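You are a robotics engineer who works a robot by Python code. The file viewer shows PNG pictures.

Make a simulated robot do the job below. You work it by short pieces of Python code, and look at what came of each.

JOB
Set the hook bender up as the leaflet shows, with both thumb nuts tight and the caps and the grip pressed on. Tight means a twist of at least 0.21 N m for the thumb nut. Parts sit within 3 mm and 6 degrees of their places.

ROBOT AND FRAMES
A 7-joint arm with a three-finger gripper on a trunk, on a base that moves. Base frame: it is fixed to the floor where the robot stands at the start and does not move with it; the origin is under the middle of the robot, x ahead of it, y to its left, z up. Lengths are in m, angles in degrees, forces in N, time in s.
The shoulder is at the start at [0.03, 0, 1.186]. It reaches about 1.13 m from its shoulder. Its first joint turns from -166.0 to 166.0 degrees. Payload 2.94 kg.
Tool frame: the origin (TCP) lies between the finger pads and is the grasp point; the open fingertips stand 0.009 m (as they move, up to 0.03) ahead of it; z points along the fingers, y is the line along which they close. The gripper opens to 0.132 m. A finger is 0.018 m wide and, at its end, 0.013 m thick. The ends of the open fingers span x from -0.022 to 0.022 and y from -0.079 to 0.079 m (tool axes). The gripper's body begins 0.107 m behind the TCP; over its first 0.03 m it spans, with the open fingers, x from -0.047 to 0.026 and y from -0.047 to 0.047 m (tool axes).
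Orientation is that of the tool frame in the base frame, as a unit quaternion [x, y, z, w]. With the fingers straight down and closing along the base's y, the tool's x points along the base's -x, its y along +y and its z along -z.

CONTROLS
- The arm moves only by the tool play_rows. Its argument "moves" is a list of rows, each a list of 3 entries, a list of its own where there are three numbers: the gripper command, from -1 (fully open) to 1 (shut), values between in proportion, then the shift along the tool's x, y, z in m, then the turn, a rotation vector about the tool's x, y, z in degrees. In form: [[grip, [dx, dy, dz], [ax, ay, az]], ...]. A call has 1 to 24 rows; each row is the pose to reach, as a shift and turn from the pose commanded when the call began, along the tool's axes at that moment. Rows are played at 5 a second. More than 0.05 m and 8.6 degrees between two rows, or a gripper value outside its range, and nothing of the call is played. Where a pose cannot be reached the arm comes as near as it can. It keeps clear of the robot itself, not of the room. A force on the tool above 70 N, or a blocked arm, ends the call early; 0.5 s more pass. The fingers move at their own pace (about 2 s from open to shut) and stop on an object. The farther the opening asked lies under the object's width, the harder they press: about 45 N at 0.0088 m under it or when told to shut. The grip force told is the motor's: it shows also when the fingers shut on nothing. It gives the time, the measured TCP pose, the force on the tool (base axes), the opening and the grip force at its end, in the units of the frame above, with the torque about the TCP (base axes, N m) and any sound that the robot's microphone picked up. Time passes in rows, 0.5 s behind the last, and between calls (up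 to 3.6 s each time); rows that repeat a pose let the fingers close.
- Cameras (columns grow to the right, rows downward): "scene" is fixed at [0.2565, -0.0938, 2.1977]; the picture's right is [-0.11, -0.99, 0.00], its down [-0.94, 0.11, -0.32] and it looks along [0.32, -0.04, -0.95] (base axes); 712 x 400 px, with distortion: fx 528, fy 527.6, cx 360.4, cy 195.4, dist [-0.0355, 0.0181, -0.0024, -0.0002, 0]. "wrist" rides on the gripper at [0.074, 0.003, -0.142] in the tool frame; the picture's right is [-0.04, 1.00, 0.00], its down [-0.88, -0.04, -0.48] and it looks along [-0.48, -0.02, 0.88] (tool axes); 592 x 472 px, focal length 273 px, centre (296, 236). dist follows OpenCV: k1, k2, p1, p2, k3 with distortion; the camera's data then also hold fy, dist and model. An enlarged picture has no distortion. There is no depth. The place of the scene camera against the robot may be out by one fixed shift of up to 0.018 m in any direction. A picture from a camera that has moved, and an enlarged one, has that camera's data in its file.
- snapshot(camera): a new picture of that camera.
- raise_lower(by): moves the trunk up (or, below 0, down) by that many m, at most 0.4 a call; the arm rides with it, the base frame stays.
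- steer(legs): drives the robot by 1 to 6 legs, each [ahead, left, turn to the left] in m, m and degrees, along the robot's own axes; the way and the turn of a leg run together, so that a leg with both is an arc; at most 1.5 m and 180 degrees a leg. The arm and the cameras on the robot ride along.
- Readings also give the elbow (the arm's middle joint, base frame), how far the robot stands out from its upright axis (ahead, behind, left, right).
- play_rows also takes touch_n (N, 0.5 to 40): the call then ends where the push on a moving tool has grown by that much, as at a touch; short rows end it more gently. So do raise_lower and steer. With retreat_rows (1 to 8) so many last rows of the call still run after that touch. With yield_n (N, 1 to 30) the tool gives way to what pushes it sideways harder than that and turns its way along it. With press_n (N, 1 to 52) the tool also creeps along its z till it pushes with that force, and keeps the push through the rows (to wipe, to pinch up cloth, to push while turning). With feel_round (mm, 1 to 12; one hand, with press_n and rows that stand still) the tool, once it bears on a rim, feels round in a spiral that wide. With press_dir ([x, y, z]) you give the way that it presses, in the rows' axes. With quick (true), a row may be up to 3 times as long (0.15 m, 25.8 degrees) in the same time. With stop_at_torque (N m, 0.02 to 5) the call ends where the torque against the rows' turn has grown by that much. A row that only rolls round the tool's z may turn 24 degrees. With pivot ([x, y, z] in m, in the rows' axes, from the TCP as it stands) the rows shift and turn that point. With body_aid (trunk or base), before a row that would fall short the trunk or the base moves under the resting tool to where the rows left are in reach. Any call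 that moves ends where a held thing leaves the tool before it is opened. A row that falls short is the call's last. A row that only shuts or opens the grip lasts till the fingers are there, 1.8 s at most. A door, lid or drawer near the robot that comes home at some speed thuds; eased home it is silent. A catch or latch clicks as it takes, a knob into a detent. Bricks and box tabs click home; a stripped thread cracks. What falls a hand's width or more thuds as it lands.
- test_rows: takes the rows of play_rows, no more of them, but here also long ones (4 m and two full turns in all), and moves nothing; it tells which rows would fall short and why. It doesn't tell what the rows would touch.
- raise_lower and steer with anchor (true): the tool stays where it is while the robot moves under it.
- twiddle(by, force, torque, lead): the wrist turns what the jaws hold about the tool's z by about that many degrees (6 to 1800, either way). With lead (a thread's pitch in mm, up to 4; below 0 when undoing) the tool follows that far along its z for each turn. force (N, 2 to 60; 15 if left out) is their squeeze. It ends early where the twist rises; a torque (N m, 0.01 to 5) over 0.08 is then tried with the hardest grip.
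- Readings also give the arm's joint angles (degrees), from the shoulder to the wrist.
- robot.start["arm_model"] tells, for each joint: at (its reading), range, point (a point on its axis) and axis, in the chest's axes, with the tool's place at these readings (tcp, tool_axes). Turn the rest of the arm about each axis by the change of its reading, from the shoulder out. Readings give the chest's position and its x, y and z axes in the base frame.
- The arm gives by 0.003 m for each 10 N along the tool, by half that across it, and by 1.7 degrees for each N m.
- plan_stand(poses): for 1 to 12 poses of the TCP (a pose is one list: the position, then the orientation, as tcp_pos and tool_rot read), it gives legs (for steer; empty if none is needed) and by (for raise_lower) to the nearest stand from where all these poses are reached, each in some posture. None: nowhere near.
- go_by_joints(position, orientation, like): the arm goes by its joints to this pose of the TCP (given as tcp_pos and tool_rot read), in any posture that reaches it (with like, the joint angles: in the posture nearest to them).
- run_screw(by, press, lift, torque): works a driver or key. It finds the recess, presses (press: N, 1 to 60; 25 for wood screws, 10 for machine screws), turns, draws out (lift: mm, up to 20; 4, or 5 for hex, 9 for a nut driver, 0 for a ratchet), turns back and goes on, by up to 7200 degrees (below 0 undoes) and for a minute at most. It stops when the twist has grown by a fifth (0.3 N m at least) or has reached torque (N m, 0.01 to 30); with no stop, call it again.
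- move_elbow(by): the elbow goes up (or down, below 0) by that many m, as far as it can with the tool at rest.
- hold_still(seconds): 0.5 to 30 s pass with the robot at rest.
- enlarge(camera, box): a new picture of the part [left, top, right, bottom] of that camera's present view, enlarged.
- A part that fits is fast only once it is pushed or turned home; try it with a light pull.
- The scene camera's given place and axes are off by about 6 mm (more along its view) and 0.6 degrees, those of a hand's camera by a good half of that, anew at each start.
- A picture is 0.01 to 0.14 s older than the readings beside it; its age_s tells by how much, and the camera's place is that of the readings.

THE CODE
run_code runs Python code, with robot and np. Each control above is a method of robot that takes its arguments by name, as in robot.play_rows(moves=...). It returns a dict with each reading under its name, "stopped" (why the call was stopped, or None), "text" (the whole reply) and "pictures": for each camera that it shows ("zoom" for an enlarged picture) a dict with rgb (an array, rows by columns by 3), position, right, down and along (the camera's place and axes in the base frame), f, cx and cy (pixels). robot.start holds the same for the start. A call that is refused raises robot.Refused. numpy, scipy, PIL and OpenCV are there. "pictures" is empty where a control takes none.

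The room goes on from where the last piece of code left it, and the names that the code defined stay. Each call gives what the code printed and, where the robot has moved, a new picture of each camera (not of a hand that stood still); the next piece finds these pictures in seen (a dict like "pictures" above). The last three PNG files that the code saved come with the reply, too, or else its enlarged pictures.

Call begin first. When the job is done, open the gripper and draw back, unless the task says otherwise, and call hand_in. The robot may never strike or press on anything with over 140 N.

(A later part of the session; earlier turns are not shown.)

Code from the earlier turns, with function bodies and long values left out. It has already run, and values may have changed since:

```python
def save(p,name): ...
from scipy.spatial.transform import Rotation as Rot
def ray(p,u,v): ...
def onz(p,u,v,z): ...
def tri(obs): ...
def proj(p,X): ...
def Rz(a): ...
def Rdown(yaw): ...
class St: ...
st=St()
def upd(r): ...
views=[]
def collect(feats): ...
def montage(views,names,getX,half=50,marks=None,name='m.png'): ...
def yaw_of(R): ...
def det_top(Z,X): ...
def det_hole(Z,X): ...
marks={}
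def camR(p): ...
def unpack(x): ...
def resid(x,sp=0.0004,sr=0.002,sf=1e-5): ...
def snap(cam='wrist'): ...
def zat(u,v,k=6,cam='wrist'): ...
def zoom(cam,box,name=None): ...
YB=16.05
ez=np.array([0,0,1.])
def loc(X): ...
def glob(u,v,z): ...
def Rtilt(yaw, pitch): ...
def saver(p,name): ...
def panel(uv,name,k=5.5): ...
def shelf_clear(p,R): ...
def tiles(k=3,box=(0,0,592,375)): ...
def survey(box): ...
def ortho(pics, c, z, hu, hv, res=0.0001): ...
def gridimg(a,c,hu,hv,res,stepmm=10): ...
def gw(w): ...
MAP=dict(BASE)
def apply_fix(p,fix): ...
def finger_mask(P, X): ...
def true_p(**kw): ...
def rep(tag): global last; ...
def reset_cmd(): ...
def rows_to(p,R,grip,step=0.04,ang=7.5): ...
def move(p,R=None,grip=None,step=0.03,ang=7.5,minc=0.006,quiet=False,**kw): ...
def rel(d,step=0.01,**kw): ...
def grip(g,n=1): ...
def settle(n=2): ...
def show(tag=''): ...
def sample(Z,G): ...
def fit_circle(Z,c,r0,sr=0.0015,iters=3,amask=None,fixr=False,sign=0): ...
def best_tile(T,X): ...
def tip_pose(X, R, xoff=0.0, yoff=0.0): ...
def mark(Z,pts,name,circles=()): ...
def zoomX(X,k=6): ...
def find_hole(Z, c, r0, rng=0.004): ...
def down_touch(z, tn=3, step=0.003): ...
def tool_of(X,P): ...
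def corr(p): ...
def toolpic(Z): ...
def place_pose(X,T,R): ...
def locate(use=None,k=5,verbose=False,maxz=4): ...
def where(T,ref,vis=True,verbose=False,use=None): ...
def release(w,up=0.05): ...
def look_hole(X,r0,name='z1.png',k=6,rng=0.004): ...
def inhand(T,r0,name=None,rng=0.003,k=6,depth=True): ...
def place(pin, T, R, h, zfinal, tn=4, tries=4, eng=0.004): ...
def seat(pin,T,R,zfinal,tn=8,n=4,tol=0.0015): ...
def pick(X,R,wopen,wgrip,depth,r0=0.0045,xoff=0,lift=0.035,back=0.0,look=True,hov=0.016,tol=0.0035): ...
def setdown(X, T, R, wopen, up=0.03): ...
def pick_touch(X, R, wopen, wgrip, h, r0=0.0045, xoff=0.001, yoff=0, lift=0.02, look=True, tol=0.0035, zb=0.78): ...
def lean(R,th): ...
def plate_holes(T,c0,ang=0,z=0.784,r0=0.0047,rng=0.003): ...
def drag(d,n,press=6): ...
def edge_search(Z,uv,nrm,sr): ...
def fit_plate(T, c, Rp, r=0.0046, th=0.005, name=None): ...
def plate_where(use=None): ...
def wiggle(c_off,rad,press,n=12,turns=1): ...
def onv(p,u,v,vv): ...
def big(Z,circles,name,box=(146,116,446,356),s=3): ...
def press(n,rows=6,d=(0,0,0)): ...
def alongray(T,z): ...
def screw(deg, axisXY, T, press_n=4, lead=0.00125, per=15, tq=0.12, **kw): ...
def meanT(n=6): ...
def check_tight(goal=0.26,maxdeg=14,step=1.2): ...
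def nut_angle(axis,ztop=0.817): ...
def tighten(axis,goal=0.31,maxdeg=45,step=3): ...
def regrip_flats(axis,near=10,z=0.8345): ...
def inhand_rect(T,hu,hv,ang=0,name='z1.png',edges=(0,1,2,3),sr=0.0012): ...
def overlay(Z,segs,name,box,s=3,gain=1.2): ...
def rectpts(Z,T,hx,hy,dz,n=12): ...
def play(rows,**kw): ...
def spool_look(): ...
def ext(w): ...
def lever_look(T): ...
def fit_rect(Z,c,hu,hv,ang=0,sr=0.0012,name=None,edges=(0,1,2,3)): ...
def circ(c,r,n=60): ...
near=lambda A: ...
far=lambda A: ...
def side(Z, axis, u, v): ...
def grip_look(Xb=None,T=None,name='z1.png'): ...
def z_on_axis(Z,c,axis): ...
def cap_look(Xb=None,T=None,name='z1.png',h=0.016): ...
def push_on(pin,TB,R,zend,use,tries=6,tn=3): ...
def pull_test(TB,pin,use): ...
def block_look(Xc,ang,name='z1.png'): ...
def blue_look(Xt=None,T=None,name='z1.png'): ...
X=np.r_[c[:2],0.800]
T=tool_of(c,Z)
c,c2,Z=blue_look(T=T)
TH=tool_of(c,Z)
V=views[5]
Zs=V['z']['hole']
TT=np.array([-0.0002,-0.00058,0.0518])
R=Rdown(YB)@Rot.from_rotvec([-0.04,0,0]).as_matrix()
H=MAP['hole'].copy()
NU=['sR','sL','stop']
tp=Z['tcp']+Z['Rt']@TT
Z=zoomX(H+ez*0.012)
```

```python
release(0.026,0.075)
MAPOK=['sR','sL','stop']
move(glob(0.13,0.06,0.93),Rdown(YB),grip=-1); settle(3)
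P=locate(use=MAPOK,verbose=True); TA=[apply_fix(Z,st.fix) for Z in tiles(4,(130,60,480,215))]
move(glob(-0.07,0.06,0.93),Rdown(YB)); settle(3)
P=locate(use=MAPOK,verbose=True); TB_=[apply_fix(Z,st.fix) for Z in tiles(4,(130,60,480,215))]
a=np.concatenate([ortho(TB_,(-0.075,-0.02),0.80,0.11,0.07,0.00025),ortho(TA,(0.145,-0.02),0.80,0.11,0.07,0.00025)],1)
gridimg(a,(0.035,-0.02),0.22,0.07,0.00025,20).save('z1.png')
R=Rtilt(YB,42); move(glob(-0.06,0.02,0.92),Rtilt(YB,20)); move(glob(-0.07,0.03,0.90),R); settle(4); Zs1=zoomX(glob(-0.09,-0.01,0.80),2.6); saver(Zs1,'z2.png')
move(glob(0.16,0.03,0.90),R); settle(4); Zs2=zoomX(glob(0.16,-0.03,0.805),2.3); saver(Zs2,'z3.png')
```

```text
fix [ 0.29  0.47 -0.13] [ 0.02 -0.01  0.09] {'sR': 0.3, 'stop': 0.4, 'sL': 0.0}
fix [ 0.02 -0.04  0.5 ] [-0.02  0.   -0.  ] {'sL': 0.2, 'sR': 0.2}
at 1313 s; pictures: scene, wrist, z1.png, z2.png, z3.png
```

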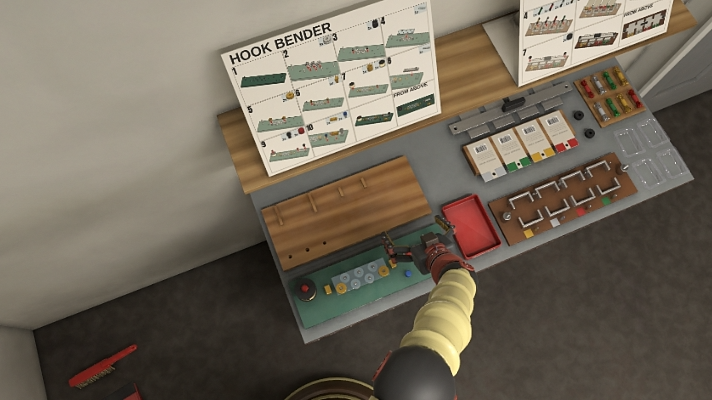

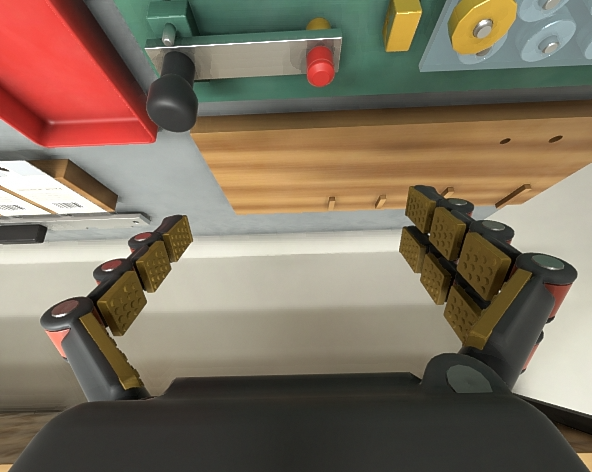

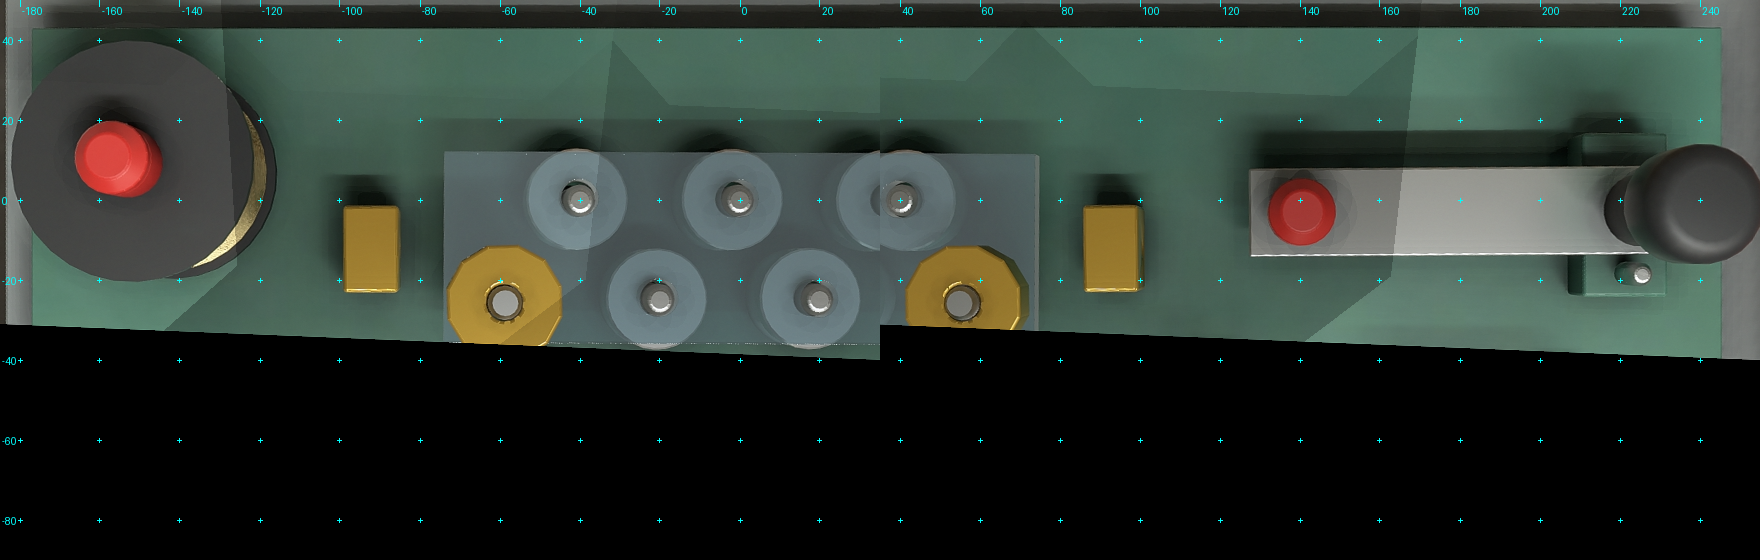

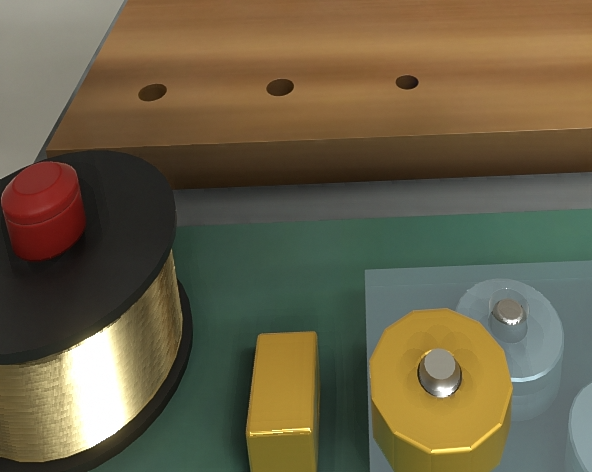

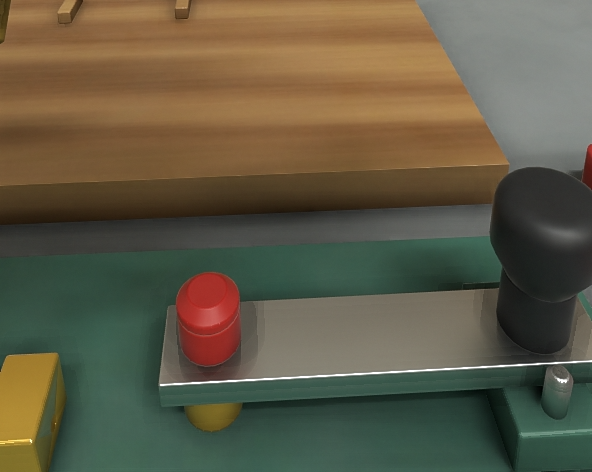

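```python
r = move(glob(0.15,-0.02,0.93),Rdown(YB),grip=-1)
print(r['text'] if isinstance(r,dict) and 'text' in r else r)
```

```text
clock: 1315.1
tcp_pos: [0.5515, -0.286, 0.9294]
tool_rot: [-0.141, 0.99, -0.001, -0.001]
wrist_force: [0.6, -0.2, 1.2]
wrist_torque: [-0.01, 0.04, -0.02]
gripper_width: 0.1317
grasp_force: 0.0
joint angles: [28.8, 27.9, 27.0, 88.9, -0.1, 35.8, -44.7]
elbow: [0.3012, -0.152, 1.5125]
joints allow a turn about the tool's z of: [210.0, -120.0]
trunk travel left (down, up): [-0.282, 0.258]
robot x, y, heading: [-0.0001, -0.0022, -0.2]
stands out: [0.617, 0.27, 0.27, 0.371]
chest position: [0.0055, -0.0012, 1.2182]
chest axes: [[1.0, -0.0001, -0.0048], [0.0001, 1.0, 0.0012], [0.0048, -0.0012, 1.0]]
at 1315 s; pictures: scene, wrist
```

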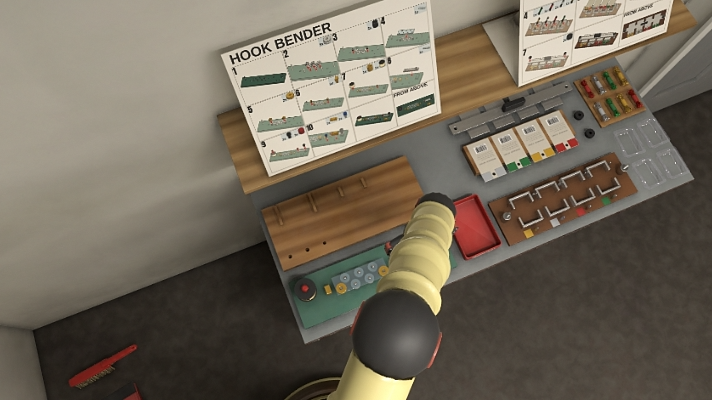

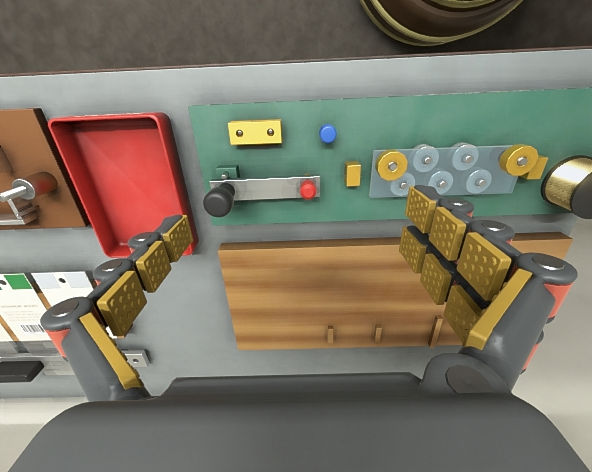

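```python
from PIL import Image
a = robot.enlarge(camera='wrist', box=[190,95,390,235])
im = a['pictures']['zoom']['rgb']; Image.fromarray(np.asarray(im,dtype=np.uint8)).save('fin1.png')
b = robot.enlarge(camera='scene', box=[385,75,450,125])
im = b['pictures']['zoom']['rgb']; Image.fromarray(np.asarray(im,dtype=np.uint8)).save('fin2.png')
c = robot.enlarge(camera='scene', box=[300,110,400,165])
im = c['pictures']['zoom']['rgb']; Image.fromarray(np.asarray(im,dtype=np.uint8)).save('fin3.png')
```

```text
at 1315 s; pictures: fin1.png, fin2.png, fin3.png
```

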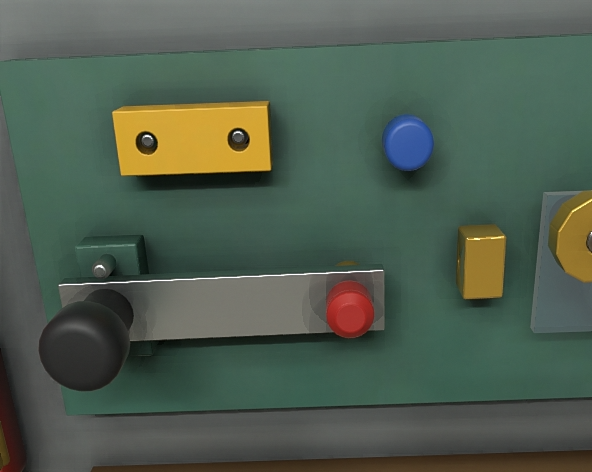

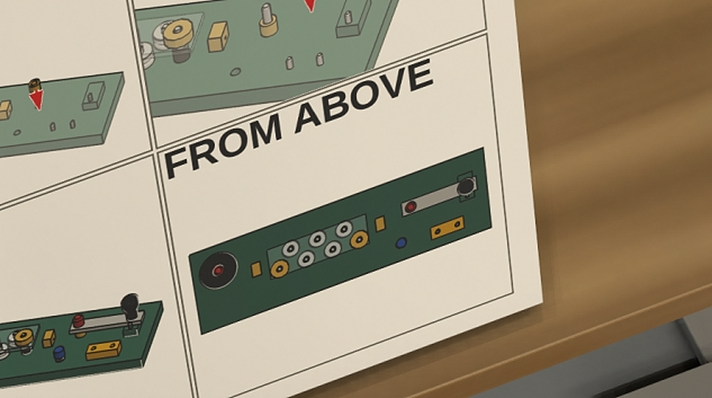

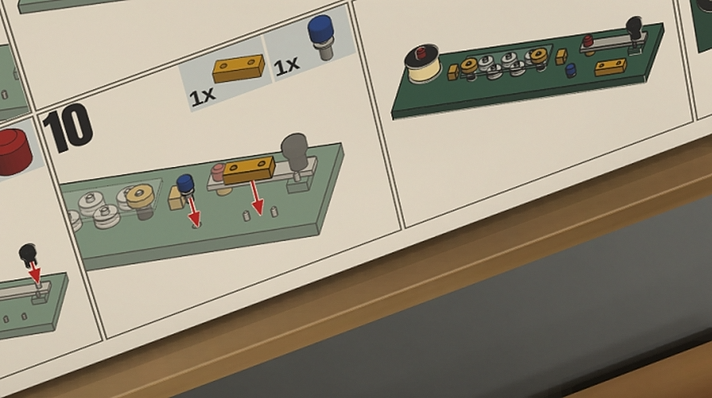

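```python
r = move(glob(0.20,-0.08,1.02),Rdown(YB),grip=-1)
print(r['text'] if isinstance(r,dict) and 'text' in r else r)
```

```text
clock: 1316.4
tcp_pos: [0.5063, -0.3492, 1.0197]
tool_rot: [-0.14, 0.99, -0.001, 0.002]
wrist_force: [0.3, -0.5, 0.2]
wrist_torque: [0.01, -0.01, -0.01]
gripper_width: 0.1317
grasp_force: 0.0
joint angles: [36.4, 20.9, 23.8, 91.0, 0.2, 43.9, -52.7]
elbow: [0.2438, -0.1607, 1.5546]
joints allow a turn about the tool's z of: [220.0, -120.0]
trunk travel left (down, up): [-0.282, 0.258]
robot x, y, heading: [-0.0001, -0.0022, -0.2]
stands out: [0.572, 0.27, 0.27, 0.436]
chest position: [0.0045, -0.0021, 1.2175]
chest axes: [[1.0, 0.0001, -0.0036], [-0.0001, 1.0, 0.0017], [0.0036, -0.0017, 1.0]]
at 1316 s; pictures: scene, wrist
```

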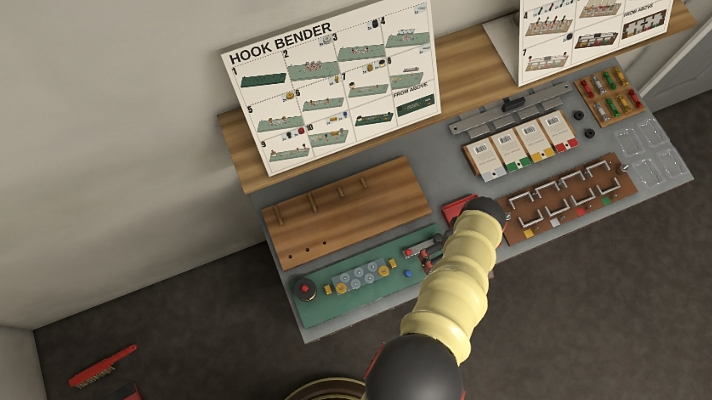

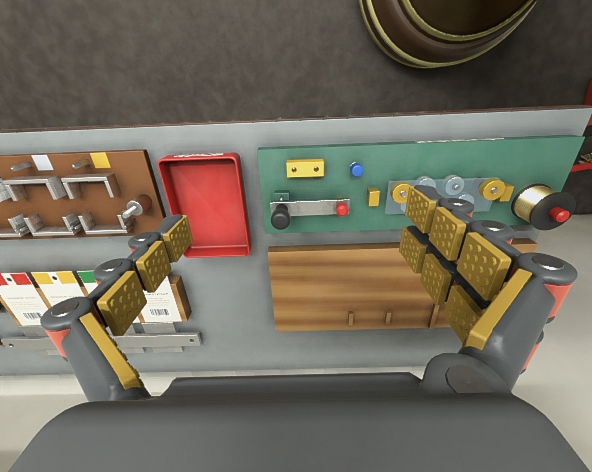

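Request:
hand_in()

```text
Handed in.
```

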